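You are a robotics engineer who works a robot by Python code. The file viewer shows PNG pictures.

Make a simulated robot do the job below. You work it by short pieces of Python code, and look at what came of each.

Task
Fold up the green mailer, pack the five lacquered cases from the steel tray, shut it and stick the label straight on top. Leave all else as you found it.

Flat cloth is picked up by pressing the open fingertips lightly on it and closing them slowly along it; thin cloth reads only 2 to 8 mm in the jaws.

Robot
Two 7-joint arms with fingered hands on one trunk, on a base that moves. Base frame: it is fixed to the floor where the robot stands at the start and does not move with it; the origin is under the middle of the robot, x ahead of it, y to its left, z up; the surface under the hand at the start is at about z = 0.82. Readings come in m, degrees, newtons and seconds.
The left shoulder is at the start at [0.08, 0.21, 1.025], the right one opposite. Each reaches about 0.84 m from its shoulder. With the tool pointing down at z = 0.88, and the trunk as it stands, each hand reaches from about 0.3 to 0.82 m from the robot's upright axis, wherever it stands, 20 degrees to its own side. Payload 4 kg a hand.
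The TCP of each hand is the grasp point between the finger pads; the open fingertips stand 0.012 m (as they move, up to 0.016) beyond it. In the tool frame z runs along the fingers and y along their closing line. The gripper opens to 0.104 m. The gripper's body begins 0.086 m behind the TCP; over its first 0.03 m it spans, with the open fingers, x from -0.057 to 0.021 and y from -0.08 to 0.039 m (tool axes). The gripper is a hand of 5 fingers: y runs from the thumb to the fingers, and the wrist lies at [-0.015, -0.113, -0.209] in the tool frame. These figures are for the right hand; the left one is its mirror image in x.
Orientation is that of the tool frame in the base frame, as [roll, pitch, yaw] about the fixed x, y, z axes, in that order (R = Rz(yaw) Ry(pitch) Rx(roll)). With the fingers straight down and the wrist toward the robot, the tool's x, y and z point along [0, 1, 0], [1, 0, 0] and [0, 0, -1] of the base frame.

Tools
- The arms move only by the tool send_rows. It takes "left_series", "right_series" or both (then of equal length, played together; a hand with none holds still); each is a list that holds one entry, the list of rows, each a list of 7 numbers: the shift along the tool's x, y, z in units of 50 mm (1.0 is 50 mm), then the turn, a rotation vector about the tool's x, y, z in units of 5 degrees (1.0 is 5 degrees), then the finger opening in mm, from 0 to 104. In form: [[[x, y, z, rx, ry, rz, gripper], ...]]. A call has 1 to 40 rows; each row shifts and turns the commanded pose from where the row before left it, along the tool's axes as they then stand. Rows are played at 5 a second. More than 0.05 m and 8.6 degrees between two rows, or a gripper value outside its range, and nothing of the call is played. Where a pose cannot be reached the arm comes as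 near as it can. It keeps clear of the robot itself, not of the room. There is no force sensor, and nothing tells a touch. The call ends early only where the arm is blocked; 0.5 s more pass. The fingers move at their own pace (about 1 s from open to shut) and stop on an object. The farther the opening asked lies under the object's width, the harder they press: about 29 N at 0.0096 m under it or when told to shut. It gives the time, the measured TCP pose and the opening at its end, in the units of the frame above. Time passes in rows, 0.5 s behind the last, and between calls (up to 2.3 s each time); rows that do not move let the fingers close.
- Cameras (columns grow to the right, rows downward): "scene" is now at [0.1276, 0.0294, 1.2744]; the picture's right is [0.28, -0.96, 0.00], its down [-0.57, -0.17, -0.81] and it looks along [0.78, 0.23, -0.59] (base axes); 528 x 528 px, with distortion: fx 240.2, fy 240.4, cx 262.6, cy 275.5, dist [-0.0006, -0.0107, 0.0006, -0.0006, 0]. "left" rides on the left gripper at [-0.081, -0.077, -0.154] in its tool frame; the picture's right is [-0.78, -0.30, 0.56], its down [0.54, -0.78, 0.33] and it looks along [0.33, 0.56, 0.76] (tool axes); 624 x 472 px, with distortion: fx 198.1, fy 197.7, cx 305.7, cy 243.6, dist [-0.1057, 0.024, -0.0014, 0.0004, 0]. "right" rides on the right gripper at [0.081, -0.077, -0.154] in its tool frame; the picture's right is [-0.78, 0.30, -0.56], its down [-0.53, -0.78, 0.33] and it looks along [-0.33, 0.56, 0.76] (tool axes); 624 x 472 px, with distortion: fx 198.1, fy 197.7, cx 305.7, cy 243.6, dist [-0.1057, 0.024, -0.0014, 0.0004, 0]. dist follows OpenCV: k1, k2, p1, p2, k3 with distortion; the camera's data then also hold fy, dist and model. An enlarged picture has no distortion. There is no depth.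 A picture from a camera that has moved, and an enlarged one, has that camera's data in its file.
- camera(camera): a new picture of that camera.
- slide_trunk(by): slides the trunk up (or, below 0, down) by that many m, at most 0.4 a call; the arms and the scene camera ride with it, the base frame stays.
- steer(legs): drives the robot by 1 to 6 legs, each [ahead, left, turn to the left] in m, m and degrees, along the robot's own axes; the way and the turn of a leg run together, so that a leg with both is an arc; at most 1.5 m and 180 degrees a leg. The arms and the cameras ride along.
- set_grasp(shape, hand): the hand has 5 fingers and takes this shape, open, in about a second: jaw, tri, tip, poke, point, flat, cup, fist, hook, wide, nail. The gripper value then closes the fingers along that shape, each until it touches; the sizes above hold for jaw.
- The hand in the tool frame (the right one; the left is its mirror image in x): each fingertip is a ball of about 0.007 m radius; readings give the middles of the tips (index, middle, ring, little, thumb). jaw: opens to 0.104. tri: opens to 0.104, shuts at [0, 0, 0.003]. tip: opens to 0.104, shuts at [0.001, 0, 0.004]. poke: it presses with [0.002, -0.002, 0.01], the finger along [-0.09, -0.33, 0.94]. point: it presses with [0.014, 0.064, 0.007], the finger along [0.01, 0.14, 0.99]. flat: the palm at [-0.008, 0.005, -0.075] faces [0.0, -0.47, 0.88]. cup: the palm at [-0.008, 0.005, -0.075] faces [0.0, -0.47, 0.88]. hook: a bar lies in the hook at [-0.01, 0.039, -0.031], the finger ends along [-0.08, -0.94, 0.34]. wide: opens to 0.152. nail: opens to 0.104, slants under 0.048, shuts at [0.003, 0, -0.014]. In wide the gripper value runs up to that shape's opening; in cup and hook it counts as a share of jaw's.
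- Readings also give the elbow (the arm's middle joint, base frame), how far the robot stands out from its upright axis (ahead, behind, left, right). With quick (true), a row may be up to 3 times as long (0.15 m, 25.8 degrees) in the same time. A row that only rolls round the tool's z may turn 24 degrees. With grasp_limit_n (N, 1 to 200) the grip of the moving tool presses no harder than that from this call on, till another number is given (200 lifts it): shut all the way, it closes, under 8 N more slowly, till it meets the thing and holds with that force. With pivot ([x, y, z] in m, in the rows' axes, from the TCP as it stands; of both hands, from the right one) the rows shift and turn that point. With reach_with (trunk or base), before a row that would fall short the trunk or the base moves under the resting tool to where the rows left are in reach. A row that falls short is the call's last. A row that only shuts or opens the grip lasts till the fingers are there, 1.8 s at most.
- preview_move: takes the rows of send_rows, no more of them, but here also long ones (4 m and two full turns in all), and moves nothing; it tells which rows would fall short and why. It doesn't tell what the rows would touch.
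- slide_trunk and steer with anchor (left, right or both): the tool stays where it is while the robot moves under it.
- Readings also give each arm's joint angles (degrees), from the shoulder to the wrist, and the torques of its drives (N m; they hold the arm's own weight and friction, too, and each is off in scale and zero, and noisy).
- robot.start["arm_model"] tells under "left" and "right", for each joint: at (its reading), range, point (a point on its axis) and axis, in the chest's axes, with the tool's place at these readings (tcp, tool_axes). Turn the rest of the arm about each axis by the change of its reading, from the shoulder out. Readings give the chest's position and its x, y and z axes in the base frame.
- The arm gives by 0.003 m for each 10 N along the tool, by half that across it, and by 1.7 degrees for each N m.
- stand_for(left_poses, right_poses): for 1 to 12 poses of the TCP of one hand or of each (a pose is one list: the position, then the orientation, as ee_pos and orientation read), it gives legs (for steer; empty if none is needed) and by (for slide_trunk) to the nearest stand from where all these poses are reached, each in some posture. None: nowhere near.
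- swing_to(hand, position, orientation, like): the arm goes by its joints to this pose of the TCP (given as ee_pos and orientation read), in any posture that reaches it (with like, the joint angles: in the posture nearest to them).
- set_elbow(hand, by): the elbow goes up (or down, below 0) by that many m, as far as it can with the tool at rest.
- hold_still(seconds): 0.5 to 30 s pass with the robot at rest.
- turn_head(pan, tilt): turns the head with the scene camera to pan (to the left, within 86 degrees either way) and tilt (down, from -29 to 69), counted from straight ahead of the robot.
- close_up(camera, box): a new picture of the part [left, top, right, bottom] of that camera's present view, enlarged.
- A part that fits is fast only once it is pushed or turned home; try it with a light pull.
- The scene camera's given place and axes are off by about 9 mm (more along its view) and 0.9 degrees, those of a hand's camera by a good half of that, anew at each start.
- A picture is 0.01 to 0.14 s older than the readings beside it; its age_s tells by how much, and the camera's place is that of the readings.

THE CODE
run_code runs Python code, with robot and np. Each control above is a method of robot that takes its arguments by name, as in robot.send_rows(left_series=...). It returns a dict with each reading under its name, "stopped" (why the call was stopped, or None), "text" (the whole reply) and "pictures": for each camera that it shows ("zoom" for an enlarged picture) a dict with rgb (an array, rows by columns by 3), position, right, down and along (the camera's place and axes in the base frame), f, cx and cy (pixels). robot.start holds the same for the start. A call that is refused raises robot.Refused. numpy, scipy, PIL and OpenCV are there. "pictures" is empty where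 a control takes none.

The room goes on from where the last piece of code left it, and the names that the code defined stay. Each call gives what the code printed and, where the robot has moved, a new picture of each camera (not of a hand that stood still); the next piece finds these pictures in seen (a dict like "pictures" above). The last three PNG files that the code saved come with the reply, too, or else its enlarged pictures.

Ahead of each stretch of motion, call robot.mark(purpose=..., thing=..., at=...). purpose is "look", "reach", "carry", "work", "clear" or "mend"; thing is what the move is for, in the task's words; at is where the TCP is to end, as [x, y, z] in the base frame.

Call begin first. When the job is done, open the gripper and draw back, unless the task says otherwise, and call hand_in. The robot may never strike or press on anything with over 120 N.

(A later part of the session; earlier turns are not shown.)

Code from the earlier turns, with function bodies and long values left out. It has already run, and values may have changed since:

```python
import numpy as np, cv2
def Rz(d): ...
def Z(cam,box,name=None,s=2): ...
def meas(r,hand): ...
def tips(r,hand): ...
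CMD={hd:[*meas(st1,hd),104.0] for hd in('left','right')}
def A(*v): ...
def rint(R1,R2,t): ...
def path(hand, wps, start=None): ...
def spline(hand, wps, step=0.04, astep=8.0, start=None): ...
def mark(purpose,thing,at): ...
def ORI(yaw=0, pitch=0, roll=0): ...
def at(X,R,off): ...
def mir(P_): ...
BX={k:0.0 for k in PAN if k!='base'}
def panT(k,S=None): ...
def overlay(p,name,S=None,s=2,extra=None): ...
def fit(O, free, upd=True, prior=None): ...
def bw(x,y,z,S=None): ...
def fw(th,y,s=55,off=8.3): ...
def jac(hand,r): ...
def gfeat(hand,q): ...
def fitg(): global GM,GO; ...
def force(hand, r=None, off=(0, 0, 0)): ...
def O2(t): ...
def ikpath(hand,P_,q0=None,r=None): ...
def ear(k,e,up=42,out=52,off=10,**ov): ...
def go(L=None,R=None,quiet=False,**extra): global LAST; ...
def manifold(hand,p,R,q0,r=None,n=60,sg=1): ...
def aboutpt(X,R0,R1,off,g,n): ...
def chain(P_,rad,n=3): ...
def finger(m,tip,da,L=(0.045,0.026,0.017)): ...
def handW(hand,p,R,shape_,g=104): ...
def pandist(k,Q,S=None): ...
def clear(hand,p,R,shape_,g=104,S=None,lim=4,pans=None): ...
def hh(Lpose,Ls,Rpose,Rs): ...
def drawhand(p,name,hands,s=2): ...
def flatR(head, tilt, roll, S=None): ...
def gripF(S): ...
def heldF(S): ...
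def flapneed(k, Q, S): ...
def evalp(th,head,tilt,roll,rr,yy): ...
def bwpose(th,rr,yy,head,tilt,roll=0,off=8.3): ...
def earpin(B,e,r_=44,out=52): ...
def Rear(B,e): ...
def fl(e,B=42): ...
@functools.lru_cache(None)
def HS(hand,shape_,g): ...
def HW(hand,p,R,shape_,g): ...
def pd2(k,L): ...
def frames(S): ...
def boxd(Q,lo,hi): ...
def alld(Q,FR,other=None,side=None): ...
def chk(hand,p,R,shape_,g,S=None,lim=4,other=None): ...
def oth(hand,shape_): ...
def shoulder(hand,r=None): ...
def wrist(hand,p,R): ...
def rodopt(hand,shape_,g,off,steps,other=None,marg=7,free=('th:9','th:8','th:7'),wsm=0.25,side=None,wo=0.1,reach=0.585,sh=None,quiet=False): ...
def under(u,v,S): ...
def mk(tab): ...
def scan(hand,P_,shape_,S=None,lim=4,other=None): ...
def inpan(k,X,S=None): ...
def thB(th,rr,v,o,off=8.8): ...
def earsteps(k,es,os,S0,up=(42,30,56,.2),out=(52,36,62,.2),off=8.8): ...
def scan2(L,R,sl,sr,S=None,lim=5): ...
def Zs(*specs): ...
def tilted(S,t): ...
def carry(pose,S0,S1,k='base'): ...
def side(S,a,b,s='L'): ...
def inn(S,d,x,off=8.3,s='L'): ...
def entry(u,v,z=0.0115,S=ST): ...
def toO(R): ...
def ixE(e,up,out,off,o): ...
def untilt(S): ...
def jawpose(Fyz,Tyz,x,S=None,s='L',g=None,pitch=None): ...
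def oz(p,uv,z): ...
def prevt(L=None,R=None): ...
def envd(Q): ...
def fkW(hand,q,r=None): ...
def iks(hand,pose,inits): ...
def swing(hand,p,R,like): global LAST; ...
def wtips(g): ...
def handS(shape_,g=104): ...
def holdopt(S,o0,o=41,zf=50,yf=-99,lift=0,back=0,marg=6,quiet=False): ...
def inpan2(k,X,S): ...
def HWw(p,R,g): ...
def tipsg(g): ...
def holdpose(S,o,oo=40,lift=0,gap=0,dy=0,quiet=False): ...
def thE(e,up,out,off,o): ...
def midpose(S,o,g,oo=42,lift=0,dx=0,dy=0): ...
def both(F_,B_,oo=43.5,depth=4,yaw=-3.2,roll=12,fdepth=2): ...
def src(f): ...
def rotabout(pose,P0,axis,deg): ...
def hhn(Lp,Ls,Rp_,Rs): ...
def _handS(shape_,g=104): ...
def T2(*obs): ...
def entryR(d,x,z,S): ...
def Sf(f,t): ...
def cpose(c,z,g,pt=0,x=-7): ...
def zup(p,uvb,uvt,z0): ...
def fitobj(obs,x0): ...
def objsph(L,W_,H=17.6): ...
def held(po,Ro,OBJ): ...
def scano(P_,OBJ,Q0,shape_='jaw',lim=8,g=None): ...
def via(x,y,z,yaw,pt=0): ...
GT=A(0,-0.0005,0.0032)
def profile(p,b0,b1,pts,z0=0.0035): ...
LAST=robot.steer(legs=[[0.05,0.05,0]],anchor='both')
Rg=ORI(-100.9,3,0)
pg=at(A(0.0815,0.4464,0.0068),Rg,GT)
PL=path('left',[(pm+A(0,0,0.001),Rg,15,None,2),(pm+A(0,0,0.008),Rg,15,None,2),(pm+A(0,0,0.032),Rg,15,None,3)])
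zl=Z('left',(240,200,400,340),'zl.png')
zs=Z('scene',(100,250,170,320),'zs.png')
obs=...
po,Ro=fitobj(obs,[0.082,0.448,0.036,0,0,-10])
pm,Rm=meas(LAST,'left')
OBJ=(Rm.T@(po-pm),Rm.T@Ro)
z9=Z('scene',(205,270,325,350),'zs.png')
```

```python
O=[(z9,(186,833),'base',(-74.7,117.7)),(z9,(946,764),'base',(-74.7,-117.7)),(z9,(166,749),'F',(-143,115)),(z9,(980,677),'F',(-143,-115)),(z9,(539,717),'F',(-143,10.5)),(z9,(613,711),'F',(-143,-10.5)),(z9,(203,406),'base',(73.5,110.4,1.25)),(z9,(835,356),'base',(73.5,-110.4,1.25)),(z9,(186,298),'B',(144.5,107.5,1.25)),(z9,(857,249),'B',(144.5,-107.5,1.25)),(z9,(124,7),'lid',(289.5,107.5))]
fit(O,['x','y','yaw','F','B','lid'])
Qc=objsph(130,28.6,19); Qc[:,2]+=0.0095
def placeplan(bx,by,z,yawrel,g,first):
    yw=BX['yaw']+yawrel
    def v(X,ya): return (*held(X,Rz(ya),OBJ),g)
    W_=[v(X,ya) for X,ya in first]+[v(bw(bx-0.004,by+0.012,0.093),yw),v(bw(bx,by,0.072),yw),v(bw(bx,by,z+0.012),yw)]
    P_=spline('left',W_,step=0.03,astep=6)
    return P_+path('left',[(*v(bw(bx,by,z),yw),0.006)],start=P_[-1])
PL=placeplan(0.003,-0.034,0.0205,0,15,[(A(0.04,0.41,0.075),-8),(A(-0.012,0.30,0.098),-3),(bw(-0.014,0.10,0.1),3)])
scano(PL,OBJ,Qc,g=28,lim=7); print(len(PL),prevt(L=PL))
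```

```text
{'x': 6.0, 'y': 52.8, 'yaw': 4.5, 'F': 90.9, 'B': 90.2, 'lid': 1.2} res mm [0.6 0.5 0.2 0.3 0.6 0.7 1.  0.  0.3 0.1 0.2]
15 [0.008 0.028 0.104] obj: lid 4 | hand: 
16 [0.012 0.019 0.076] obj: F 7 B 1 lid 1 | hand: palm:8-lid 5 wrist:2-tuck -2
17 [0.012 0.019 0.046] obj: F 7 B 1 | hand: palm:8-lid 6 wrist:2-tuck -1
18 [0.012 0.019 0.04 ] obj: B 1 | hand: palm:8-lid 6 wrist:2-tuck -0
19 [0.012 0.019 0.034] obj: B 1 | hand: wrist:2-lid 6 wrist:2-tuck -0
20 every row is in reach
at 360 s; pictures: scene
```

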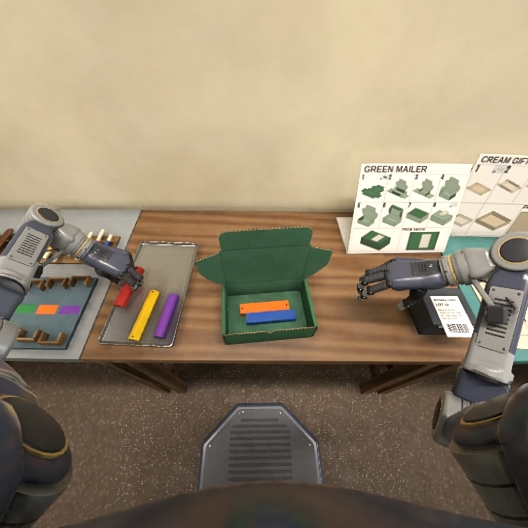

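```python
p1=Z('scene',(205,270,325,350),'a.png')
p2=Z('scene',(95,215,235,355),'b.png')
r=robot.camera(camera='left')
from PIL import Image
Image.fromarray(r['pictures']['left']['rgb']).resize((1248,944)).save('c.png')
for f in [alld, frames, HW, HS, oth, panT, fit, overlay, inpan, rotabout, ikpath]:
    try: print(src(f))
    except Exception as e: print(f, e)
```

```text
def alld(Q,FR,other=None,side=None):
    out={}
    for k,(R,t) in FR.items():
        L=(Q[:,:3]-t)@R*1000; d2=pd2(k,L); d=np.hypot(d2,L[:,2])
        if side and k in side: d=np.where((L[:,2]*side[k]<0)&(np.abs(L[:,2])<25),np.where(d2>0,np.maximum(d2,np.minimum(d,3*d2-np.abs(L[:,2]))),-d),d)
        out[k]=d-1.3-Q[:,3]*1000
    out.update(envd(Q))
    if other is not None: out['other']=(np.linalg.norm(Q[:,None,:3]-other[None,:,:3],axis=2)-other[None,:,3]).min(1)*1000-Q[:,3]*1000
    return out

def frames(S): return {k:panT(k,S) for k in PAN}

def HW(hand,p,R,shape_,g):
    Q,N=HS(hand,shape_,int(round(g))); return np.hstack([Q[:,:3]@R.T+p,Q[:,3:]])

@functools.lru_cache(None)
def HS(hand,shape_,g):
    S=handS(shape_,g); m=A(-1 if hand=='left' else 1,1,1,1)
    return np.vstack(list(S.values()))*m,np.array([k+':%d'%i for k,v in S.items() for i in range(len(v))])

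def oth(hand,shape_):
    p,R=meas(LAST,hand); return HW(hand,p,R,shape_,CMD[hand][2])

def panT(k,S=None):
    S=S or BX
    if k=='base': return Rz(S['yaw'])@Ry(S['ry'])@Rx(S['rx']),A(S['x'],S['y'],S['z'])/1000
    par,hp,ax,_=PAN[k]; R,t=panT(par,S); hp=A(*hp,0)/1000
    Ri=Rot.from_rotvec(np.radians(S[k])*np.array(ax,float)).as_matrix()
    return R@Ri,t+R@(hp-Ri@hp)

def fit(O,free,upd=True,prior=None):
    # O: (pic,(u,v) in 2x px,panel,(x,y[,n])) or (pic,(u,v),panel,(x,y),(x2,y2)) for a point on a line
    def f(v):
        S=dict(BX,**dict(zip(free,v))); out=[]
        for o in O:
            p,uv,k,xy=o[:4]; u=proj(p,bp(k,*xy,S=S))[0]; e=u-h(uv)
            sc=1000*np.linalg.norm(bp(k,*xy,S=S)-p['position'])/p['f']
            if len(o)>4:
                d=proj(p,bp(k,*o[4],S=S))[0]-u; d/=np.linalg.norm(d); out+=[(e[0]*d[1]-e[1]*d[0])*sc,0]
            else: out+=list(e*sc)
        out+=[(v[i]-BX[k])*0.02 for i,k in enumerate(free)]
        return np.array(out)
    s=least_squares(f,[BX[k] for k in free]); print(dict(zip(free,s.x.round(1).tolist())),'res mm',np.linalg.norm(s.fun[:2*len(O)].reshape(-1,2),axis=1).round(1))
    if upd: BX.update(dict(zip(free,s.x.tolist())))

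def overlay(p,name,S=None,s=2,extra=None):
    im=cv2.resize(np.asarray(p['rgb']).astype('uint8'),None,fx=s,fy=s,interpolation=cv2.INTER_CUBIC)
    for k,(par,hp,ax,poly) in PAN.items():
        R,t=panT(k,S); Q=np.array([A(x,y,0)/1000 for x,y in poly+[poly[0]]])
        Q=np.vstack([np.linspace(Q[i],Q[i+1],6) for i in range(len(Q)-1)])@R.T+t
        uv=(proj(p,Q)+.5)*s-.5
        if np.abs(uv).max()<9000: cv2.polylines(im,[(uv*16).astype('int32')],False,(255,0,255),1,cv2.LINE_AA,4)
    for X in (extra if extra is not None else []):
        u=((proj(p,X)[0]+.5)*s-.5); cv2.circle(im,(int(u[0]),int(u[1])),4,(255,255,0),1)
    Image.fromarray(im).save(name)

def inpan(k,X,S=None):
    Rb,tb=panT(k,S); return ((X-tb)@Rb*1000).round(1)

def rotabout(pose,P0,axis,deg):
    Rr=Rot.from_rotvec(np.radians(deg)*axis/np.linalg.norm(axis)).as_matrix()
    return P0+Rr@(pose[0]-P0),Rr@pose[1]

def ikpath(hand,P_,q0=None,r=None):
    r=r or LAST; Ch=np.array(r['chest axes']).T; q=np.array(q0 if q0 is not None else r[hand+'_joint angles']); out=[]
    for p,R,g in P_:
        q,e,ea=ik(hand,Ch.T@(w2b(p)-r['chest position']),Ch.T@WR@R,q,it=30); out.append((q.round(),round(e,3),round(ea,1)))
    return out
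at 360 s; pictures: a.png, b.png, c.png
```

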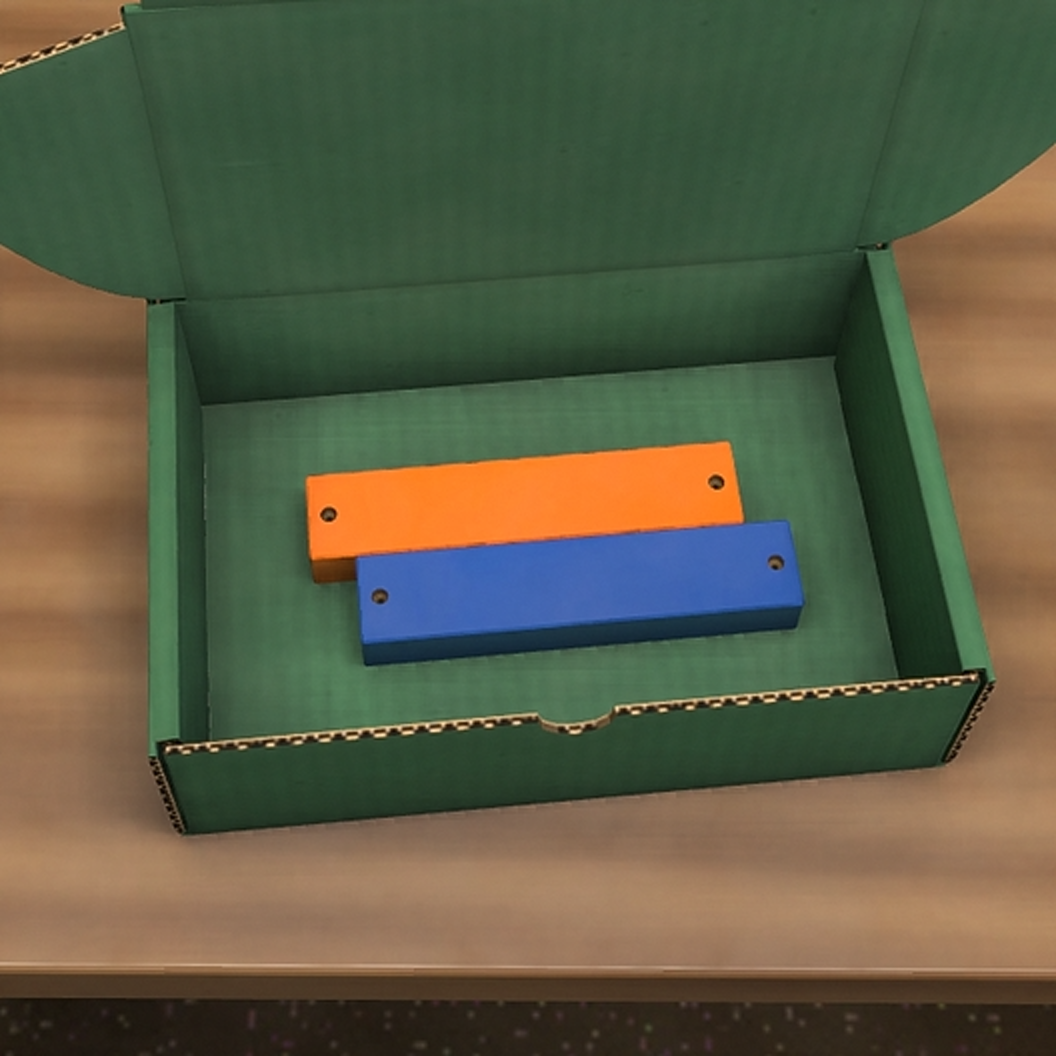

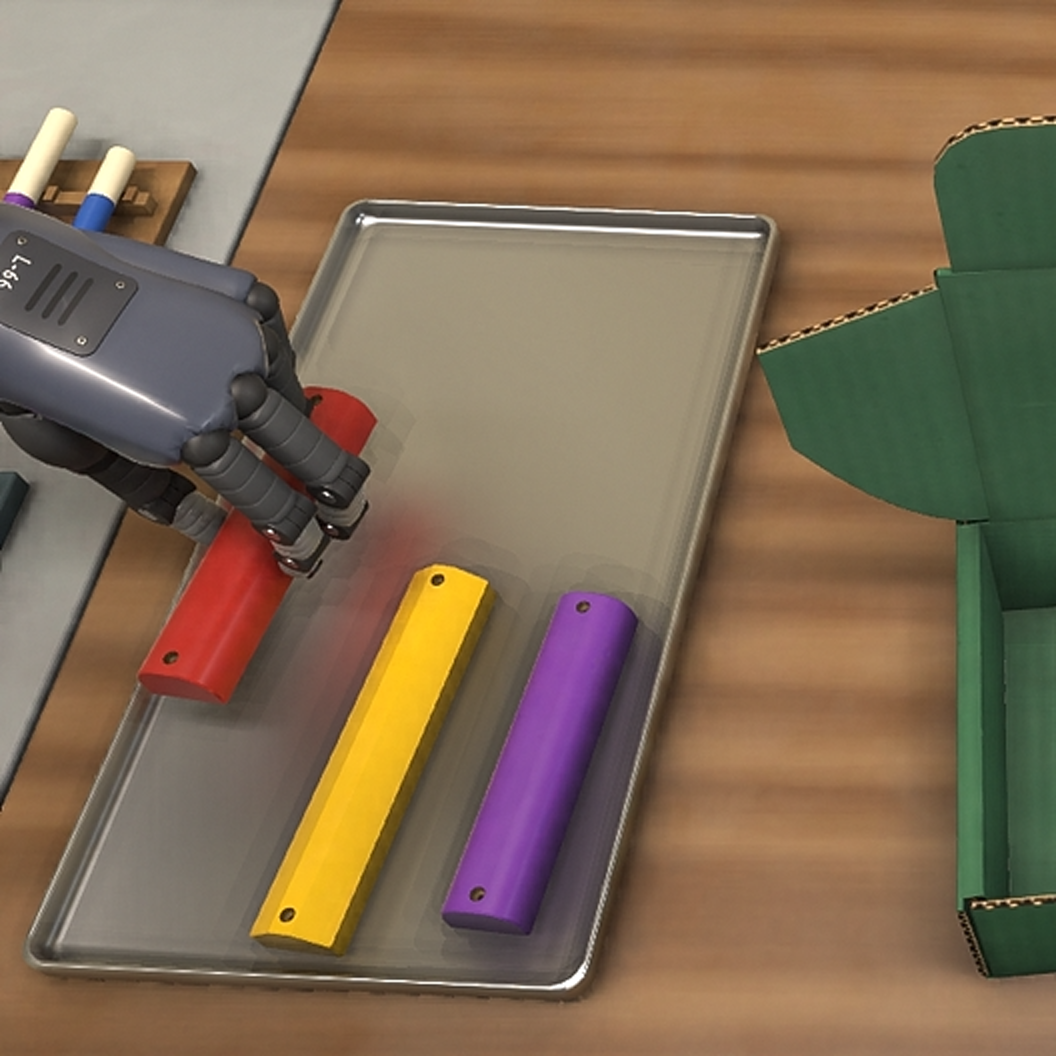

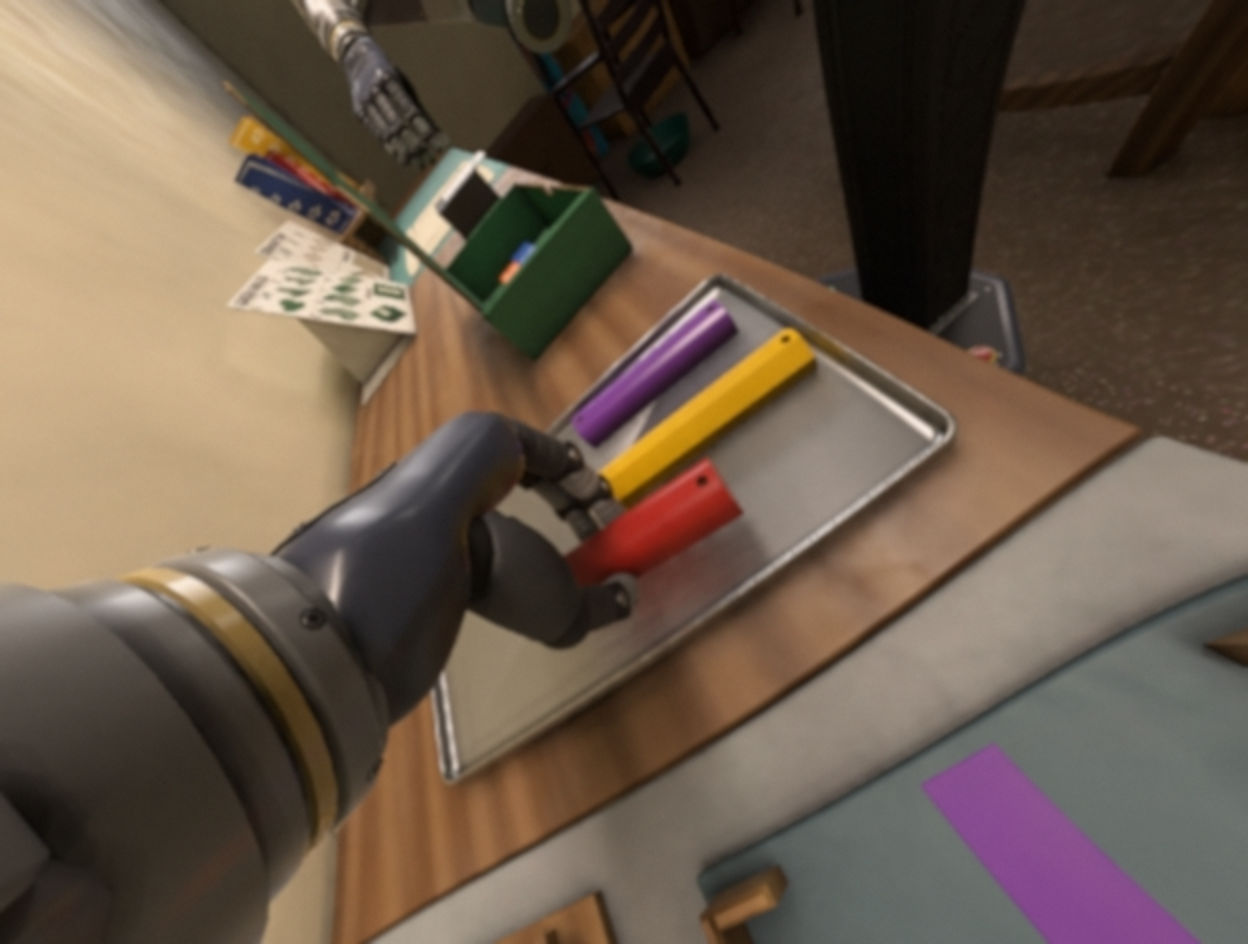

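```python
print(Qc[:,:3].min(0),Qc[:,:3].max(0),Qc[0,3])
for yr,bx in[(0,0.0),(12,0.0),(25,0.0),(35,0.001)]:
    print('--- yawrel',yr)
    PL=placeplan(bx,-0.034,0.0205,yr,15,[(A(0.04,0.41,0.075),-8),(A(-0.012,0.30,0.098),-3+yr*0.3),(bw(-0.014,0.10,0.1),3+yr*0.7)])
    scano(PL,OBJ,Qc,g=28,lim=9)
    print(prevt(PL), len(PL)); print(ikpath('left',PL)[-1])
```

```text
[-0.0593 -0.0067  0.0095] [0.0593 0.0067 0.0095] 0.0095
--- yawrel 0
9 [-0.015  0.201  0.113] obj: dL 8 | hand: 
15 [0.005 0.027 0.104] obj: lid 7 | hand: 
16 [0.009 0.019 0.076] obj: F 4 B 4 lid 4 | hand: palm:8-lid 8 wrist:2-tuck 1
17 [0.009 0.019 0.046] obj: F 4 B 4 | hand: wrist:2-tuck 2
18 [0.009 0.019 0.04 ] obj: F 4 B 4 | hand: wrist:2-tuck 3
19 [0.009 0.019 0.034] obj: F 4 B 4 | hand: wrist:2-lid 8 wrist:2-tuck 3
every row is in reach 20
(array([ 26.,  43., -79.,  86.,  65., -62., -38.]), np.float64(0.0), np.float64(0.0))
--- yawrel 12
9 [-0.015  0.201  0.113] obj: dL 9 | hand: 
15 [0.005 0.028 0.104] obj: lid 7 | hand: 
16 [0.009 0.019 0.076] obj: F 4 B 4 lid 4 | hand: 
17 [0.009 0.019 0.046] obj: F 4 B 4 | hand: 
18 [0.009 0.019 0.04 ] obj: F 4 B 4 | hand: 
19 [0.009 0.019 0.034] obj: F 4 B 4 | hand: 
every row is in reach 20
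(array([ 29.,  39., -80.,  91.,  53., -60., -23.]), np.float64(0.0), np.float64(0.0))
--- yawrel 25
9 [-0.015  0.201  0.113] obj: dL 8 | hand: 
16 [0.009 0.019 0.076] obj: F 6 B 7 lid 7 | hand: 
17 [0.009 0.019 0.046] obj: F 7 B 7 | hand: 
18 [0.009 0.019 0.04 ] obj: F 7 B 7 | hand: 
19 [0.009 0.019 0.034] obj: F 7 B 7 | hand: 
every row is in reach 20
(array([ 30.,  34., -82.,  95.,  38., -60.,  -6.]), np.float64(0.0), np.float64(0.0))
--- yawrel 35
16 [0.01  0.019 0.076] obj:  | hand: f3:3-lid 7
17 [0.01  0.019 0.046] obj:  | hand: f3:3-lid 8
18 [0.01  0.019 0.04 ] obj:  | hand: f3:3-lid 8
19 [0.01  0.019 0.034] obj:  | hand: f3:3-lid 8
every row is in reach 20
(array([ 30.,  31., -82.,  98.,  27., -62.,   7.]), np.float64(0.0), np.float64(0.0))
at 360 s; pictures: scene
```

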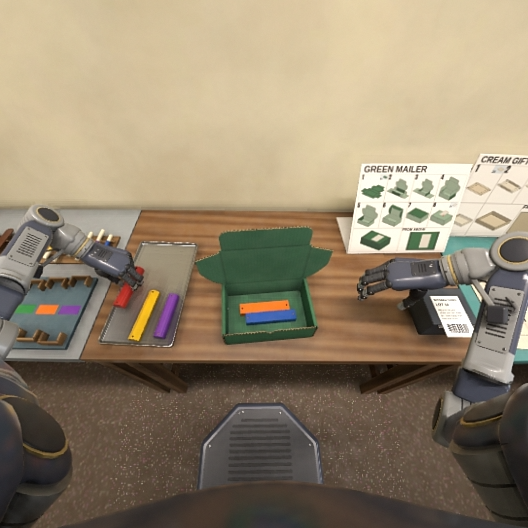

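```python
yr=25
PL=placeplan(0.001,-0.034,0.0208,yr,15,[(A(0.04,0.41,0.075),-8),(A(-0.016,0.30,0.098),-3+yr*0.3),(bw(-0.018,0.10,0.1),3+yr*0.7)])
scano(PL,OBJ,Qc,g=28,lim=8)
mark('carry','red lacquered case',PL[-1][0])
go(PL)
p1=Z('scene',(205,270,325,350),'a.png')
```

```text
16 [0.01  0.019 0.076] obj: F 7 B 6 lid 6 | hand: 
17 [0.01  0.019 0.046] obj: F 8 B 6 | hand: 
18 [0.01  0.019 0.04 ] obj: F 8 B 6 | hand: 
19 [0.01  0.019 0.034] obj: F 8 B 6 | hand: 
left p [0.008  0.0198 0.0378] err mm [-1.8  0.6  3.5] rot [-0.3 -0.1 -0.3] gap 0.0276 q [ 32.  37. -86.  97.  39. -59.  -4.] tq [0.5, 7.62, 2.46, 3.93, 0.03, 0.76, -0.02]
at 365 s; pictures: scene, left, a.png
```

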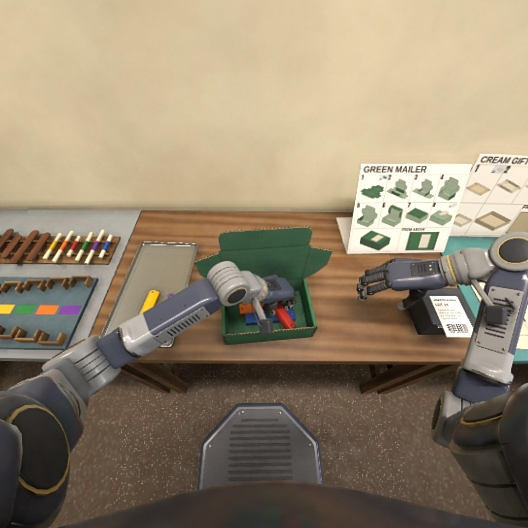

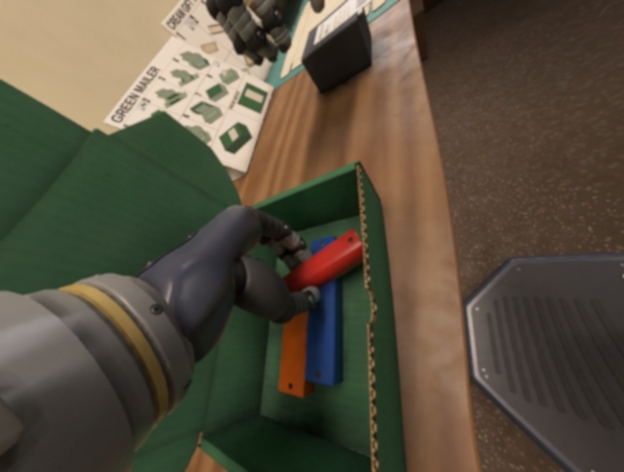

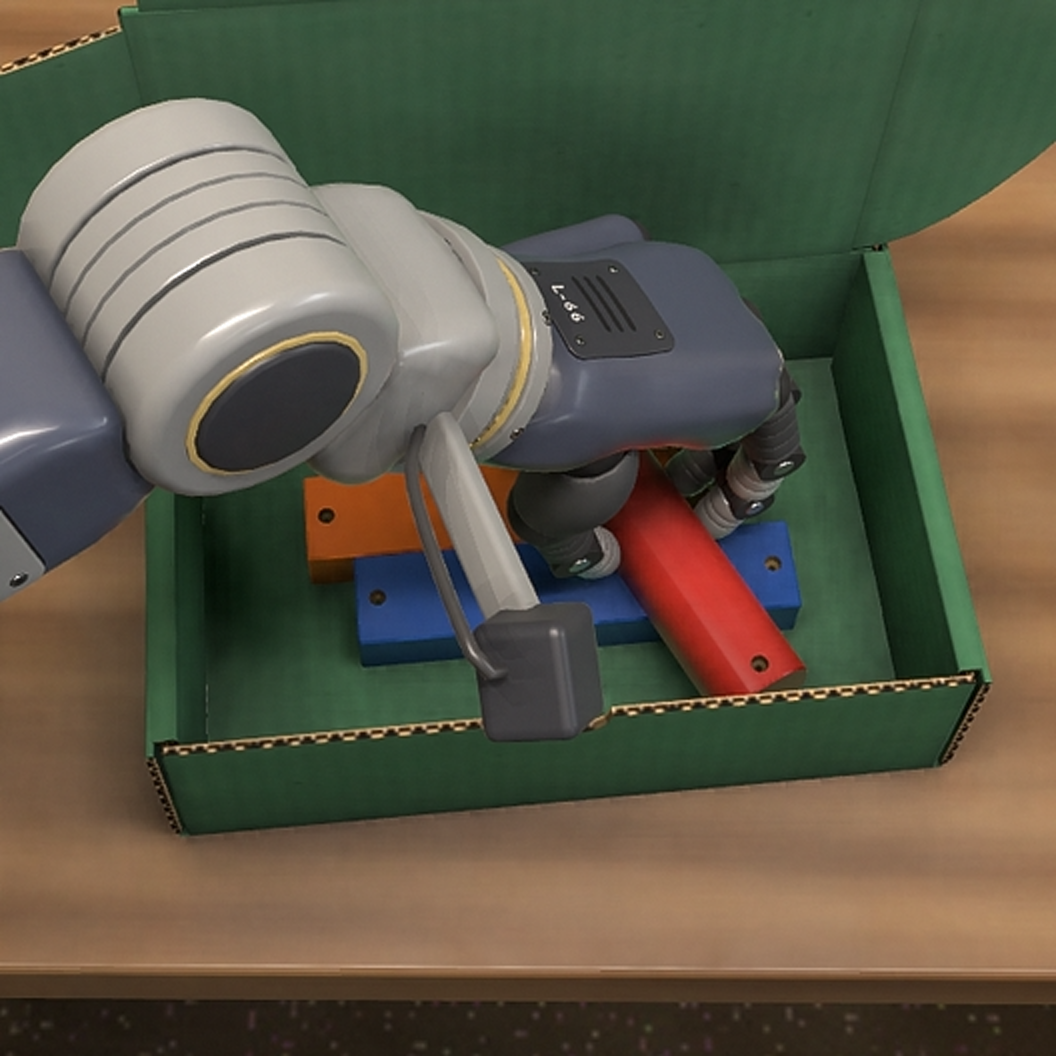

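```python
import linecache,re
ks=sorted([k for k in linecache.cache if re.match(r'code\d+$',k)],key=lambda k:int(k[4:]))
a=oz(p2,(583,606),0.0232); b=oz(p2,(477,893),0.0232); print('purple',a,b,(a+b)/2,np.degrees(np.arctan2(*(a-b)[[1,0]])),np.linalg.norm(a-b))
a2=oz(p2,(437,579),0.0232); b2=oz(p2,(287,914),0.0232); print('yellow',a2,b2,(a2+b2)/2,np.degrees(np.arctan2(*(a2-b2)[[1,0]])),np.linalg.norm(a2-b2))
print('corners',oz(p2,(443,920),0.0045),oz(p2,(528,934),0.0045),oz(p2,(252,940),0.0045),oz(p2,(340,953),0.0045))
print('rim',oz(p2,(668,640),0.013),oz(p2,(622,850),0.013),oz(p2,(655,640),0.005),oz(p2,(608,850),0.005))
print(GT, LAST['left_fingertips'], tips(LAST,'left').round(4))
pm,Rm=meas(LAST,'left')
Rg=ORI(-97.2,3,0); pg=at(A(0.003,0.3345,0.0068),Rg,GT); print(pg,np.linalg.norm(wrist('left',pg,Rg)-shoulder('left')))
PL=path('left',[(pm+A(0,0,0.0005),CMD['left'][1],40,None,1)])
PL+=spline('left',[(pm+A(0,0,0.012),CMD['left'][1],41),(pm+A(-0.004,0.004,0.05),CMD['left'][1],41),(pm+A(-0.012,0.06,0.075),rint(CMD['left'][1],Rg,0.15),41),(A(-0.008,0.2,0.112),rint(CMD['left'][1],Rg,0.6),40),(pg+A(-0.003,-0.02,0.075),Rg,39),(pg+A(0,0,0.03),Rg,39)],step=0.03,astep=6,start=PL[-1])
scan2(PL,None,'jaw','jaw',lim=8); print(len(PL),prevt(PL)); print(ikpath('left',PL)[-1])
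```

```text
purple [0.0632 0.3278 0.0232] [-0.0522  0.3427  0.0232] [0.0055 0.3352 0.0232] -7.334571228056738 0.11634004715885923
yellow [0.0759 0.3868 0.0232] [-0.059   0.4067  0.0232] [0.0085 0.3968 0.0232] -8.40133633496879 0.13631382345779203
corners [-0.055   0.3605  0.0045] [-0.0606  0.3291  0.0045] [-0.0614  0.4264  0.0045] [-0.0666  0.394   0.0045]
rim [0.0535 0.2961 0.013 ] [-0.0327  0.2984  0.013 ] [0.0579 0.304  0.005 ] [-0.0294  0.3063  0.005 ]
[ 0.     -0.0005  0.0032] [[-0.0079, 0.0203, 0.0039], [0.0077, 0.0195, 0.0026], [0.0261, -0.0051, -0.066], [0.037, -0.005, -0.0708], [-0.0012, -0.0192, 0.002]] [[ 0.0106 -0.0019  0.0347]
 [ 0.024   0.0061  0.036 ]
 [ 0.0275  0.0387  0.1036]
 [ 0.037   0.0439  0.1084]
 [-0.0019  0.0362  0.0351]]
[0.003  0.3342 0.01  ] 0.45242455258616676
14 L [0.003 0.334 0.04 ] th:9-tray 5 | R [-0.029 -0.21   0.149]  | hh 442
15 every row is in reach
(array([ 70.,  57., -90.,  79.,  98., -83., -92.]), np.float64(0.0), np.float64(0.0))
at 365 s; pictures: scene
```

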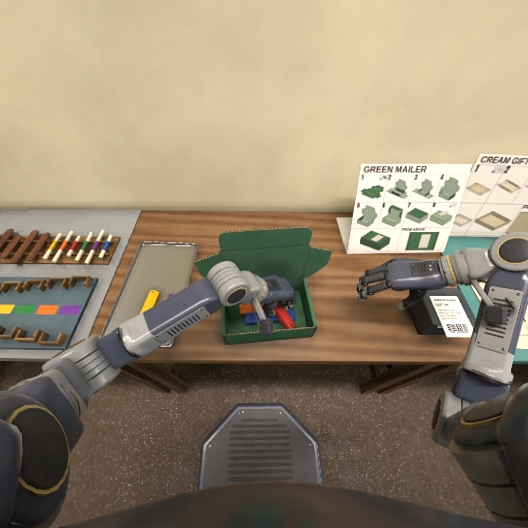

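```python
Rg=ORI(-97.3,3,0); pg=at(A(0.004,0.335,0.0068),Rg,GT)
PL=path('left',[(pm+A(0,0,0.0005),CMD['left'][1],40,None,1)])
P2=spline('left',[(pm+A(0,0,0.012),CMD['left'][1],41),(pm+A(-0.004,0.004,0.05),CMD['left'][1],41),(pm+A(-0.012,0.06,0.075),rint(CMD['left'][1],Rg,0.15),41),(A(-0.008,0.2,0.112),rint(CMD['left'][1],Rg,0.6),40),(pg+A(-0.003,-0.02,0.075),Rg,39),(pg+A(0,0,0.026),Rg,39)],step=0.03,astep=6,start=PL[-1])
PL=[(w[0],w[1],39) for w in PL+PL+P2]
mark('clear','red lacquered case',PL[4][0]); go(PL[:5],quiet=True) if False else None
mark('reach','purple lacquered case',pg)
go(PL)
p1=Z('scene',(205,270,325,350),'a.png'); zl=Z('left',(240,200,400,340),'zl.png'); zs=Z('scene',(120,270,200,350),'zs.png')
```

```text
left p [0.0037 0.3359 0.038 ] err mm [-0.2  1.2  2. ] rot [-0.2 -0.2  0.1] gap 0.04 q [ 71.  51. -82.  79.  90. -90. -91.] tq [-0.02, 9.1, 3.02, 2.18, 0.65, -0.1, 0.0]
at 369 s; pictures: scene, left, a.png, zl.png, zs.png
```

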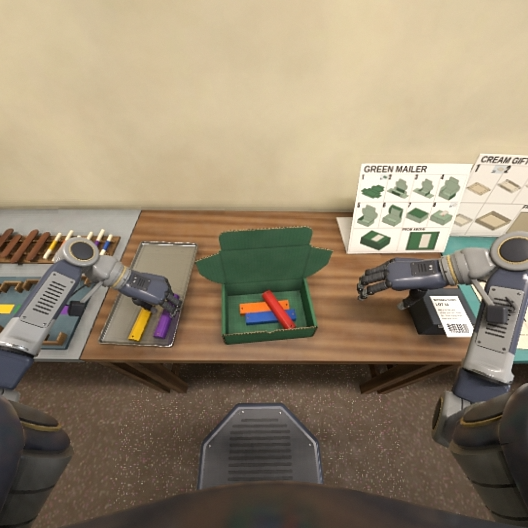

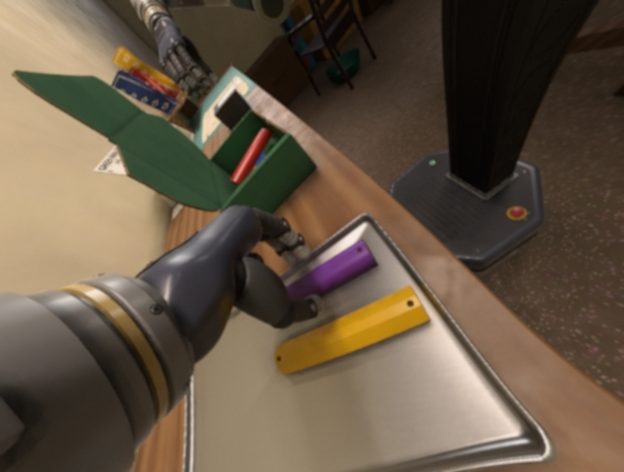

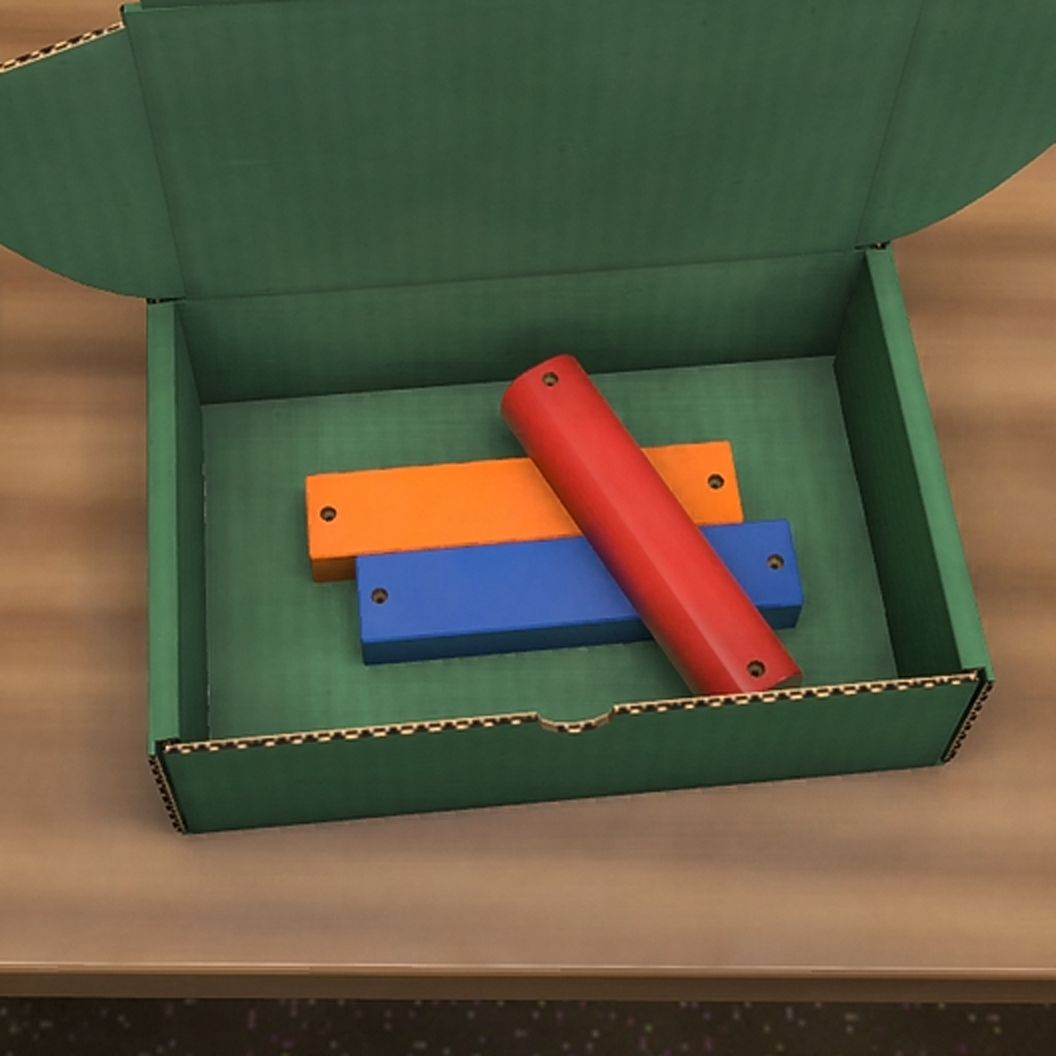

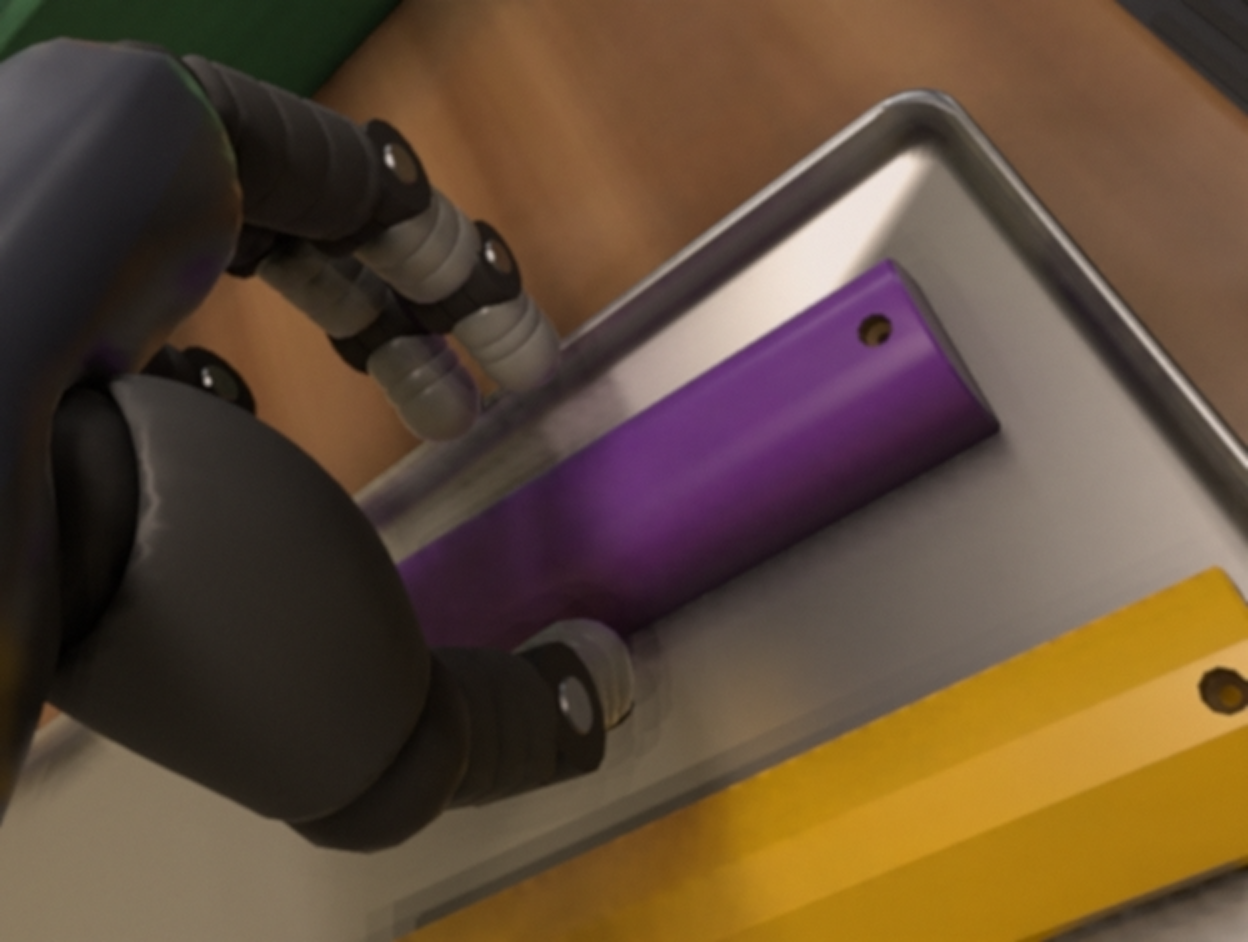

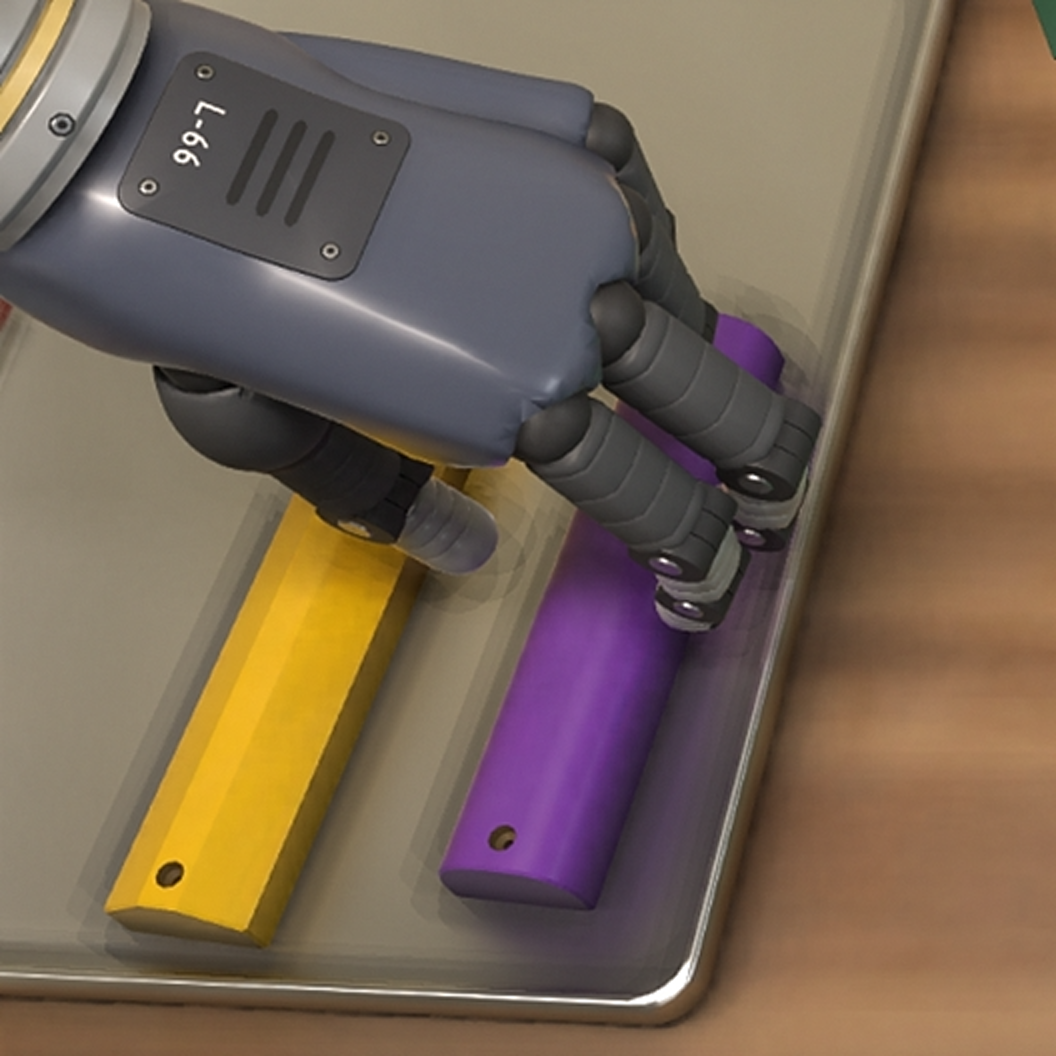

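```python
print(T2((zl,(875,329)),(zs,(501,838))), oz(zl,(875,329),0.0232), oz(zs,(501,838),0.0232))
print(oz(zl,(999,430),0.0045),oz(zl,(632,634),0.0045),oz(zs,(594,908),0.0045),oz(zs,(442,890),0.0045))
print(tips(LAST,'left').round(4))
a=oz(p1,(549,379),0.041); b=oz(p1,(756,668),0.041); print('red',inpan('base',a),inpan('base',b),np.linalg.norm(a-b))
```

```text
(array([-0.0541,  0.3422,  0.0249]), array([0.8, 0.8])) [-0.0547  0.3416  0.0232] [-0.0526  0.3428  0.0232]
[-0.0588  0.3573  0.0045] [0.0091 0.3489 0.0045] [-0.0606  0.3286  0.0045] [-0.0563  0.3603  0.0045]
[[-0.0087  0.3116  0.0351]
 [ 0.0097  0.3087  0.0356]
 [ 0.0299  0.3435  0.0936]
 [ 0.041   0.3423  0.1001]
 [ 0.0067  0.3622  0.0337]]
red [51.2 -6.3 39. ] [-53.6 -57.4  39. ] 0.116542261511711
at 369 s; pictures: none, as the robot has not moved
```

```python
pg=at(A(0.0038,0.3342,0.0066),Rg,GT)
PL=[(pg+A(0,0,0.016),Rg,39),(pg+A(0,0,0.007),Rg,39),(pg,Rg,39),(pg,Rg,32),(pg,Rg,25),(pg,Rg,15),(pg,Rg,15)]
mark('reach','purple lacquered case',pg)
go(L=PL,grasp_limit_n=15); print(force('left'),tips(LAST,'left')[[0,1,4]].round(4))
if LAST['left_finger_gap']>0.0255:
    pm=meas(LAST,'left')[0]
    PL=path('left',[(pm+A(0,0,0.001),Rg,15,None,2),(pm+A(0,0,0.008),Rg,15,None,2),(pm+A(0,0,0.032),Rg,15,None,3)])
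    mark('carry','purple lacquered case',bw(0.001,0.03,0.035))
    go(L=PL); print(force('left'),LAST['left_fingertips'])
zl=Z('left',(240,200,400,340),'zl.png'); zs=Z('scene',(120,270,200,350),'zs.png')
```

```text
left p [0.0034 0.3366 0.0158] err mm [-0.3  2.7  6. ] rot [ 0.4 -0.3  0.1] gap 0.0289 q [ 70.  49. -83.  77.  88. -88. -94.] tq [-1.23, 5.33, -0.41, 0.6, 0.14, 0.19, -0.14]
[ -0.5  -5.4 -13.9] [[-0.007   0.3189  0.0141]
 [ 0.0097  0.3171  0.0139]
 [ 0.0054  0.3563  0.0127]]
left p [0.0034 0.3379 0.0486] err mm [-0.1  1.3  0.8] rot [-0.5 -0.2 -0. ] gap 0.0279 q [ 71.  51. -82.  81.  91. -91. -90.] tq [-0.02, 10.44, 3.09, 2.24, 0.8, -0.27, 0.05]
[-1.2 -0.1  0.6] [[-0.0073, 0.0203, 0.0039], [0.0087, 0.0184, 0.0028], [0.0254, -0.0046, -0.0642], [0.0368, -0.0063, -0.0705], [-0.0005, -0.0199, 0.0022]]
at 373 s; pictures: scene, left, zl.png, zs.png
```

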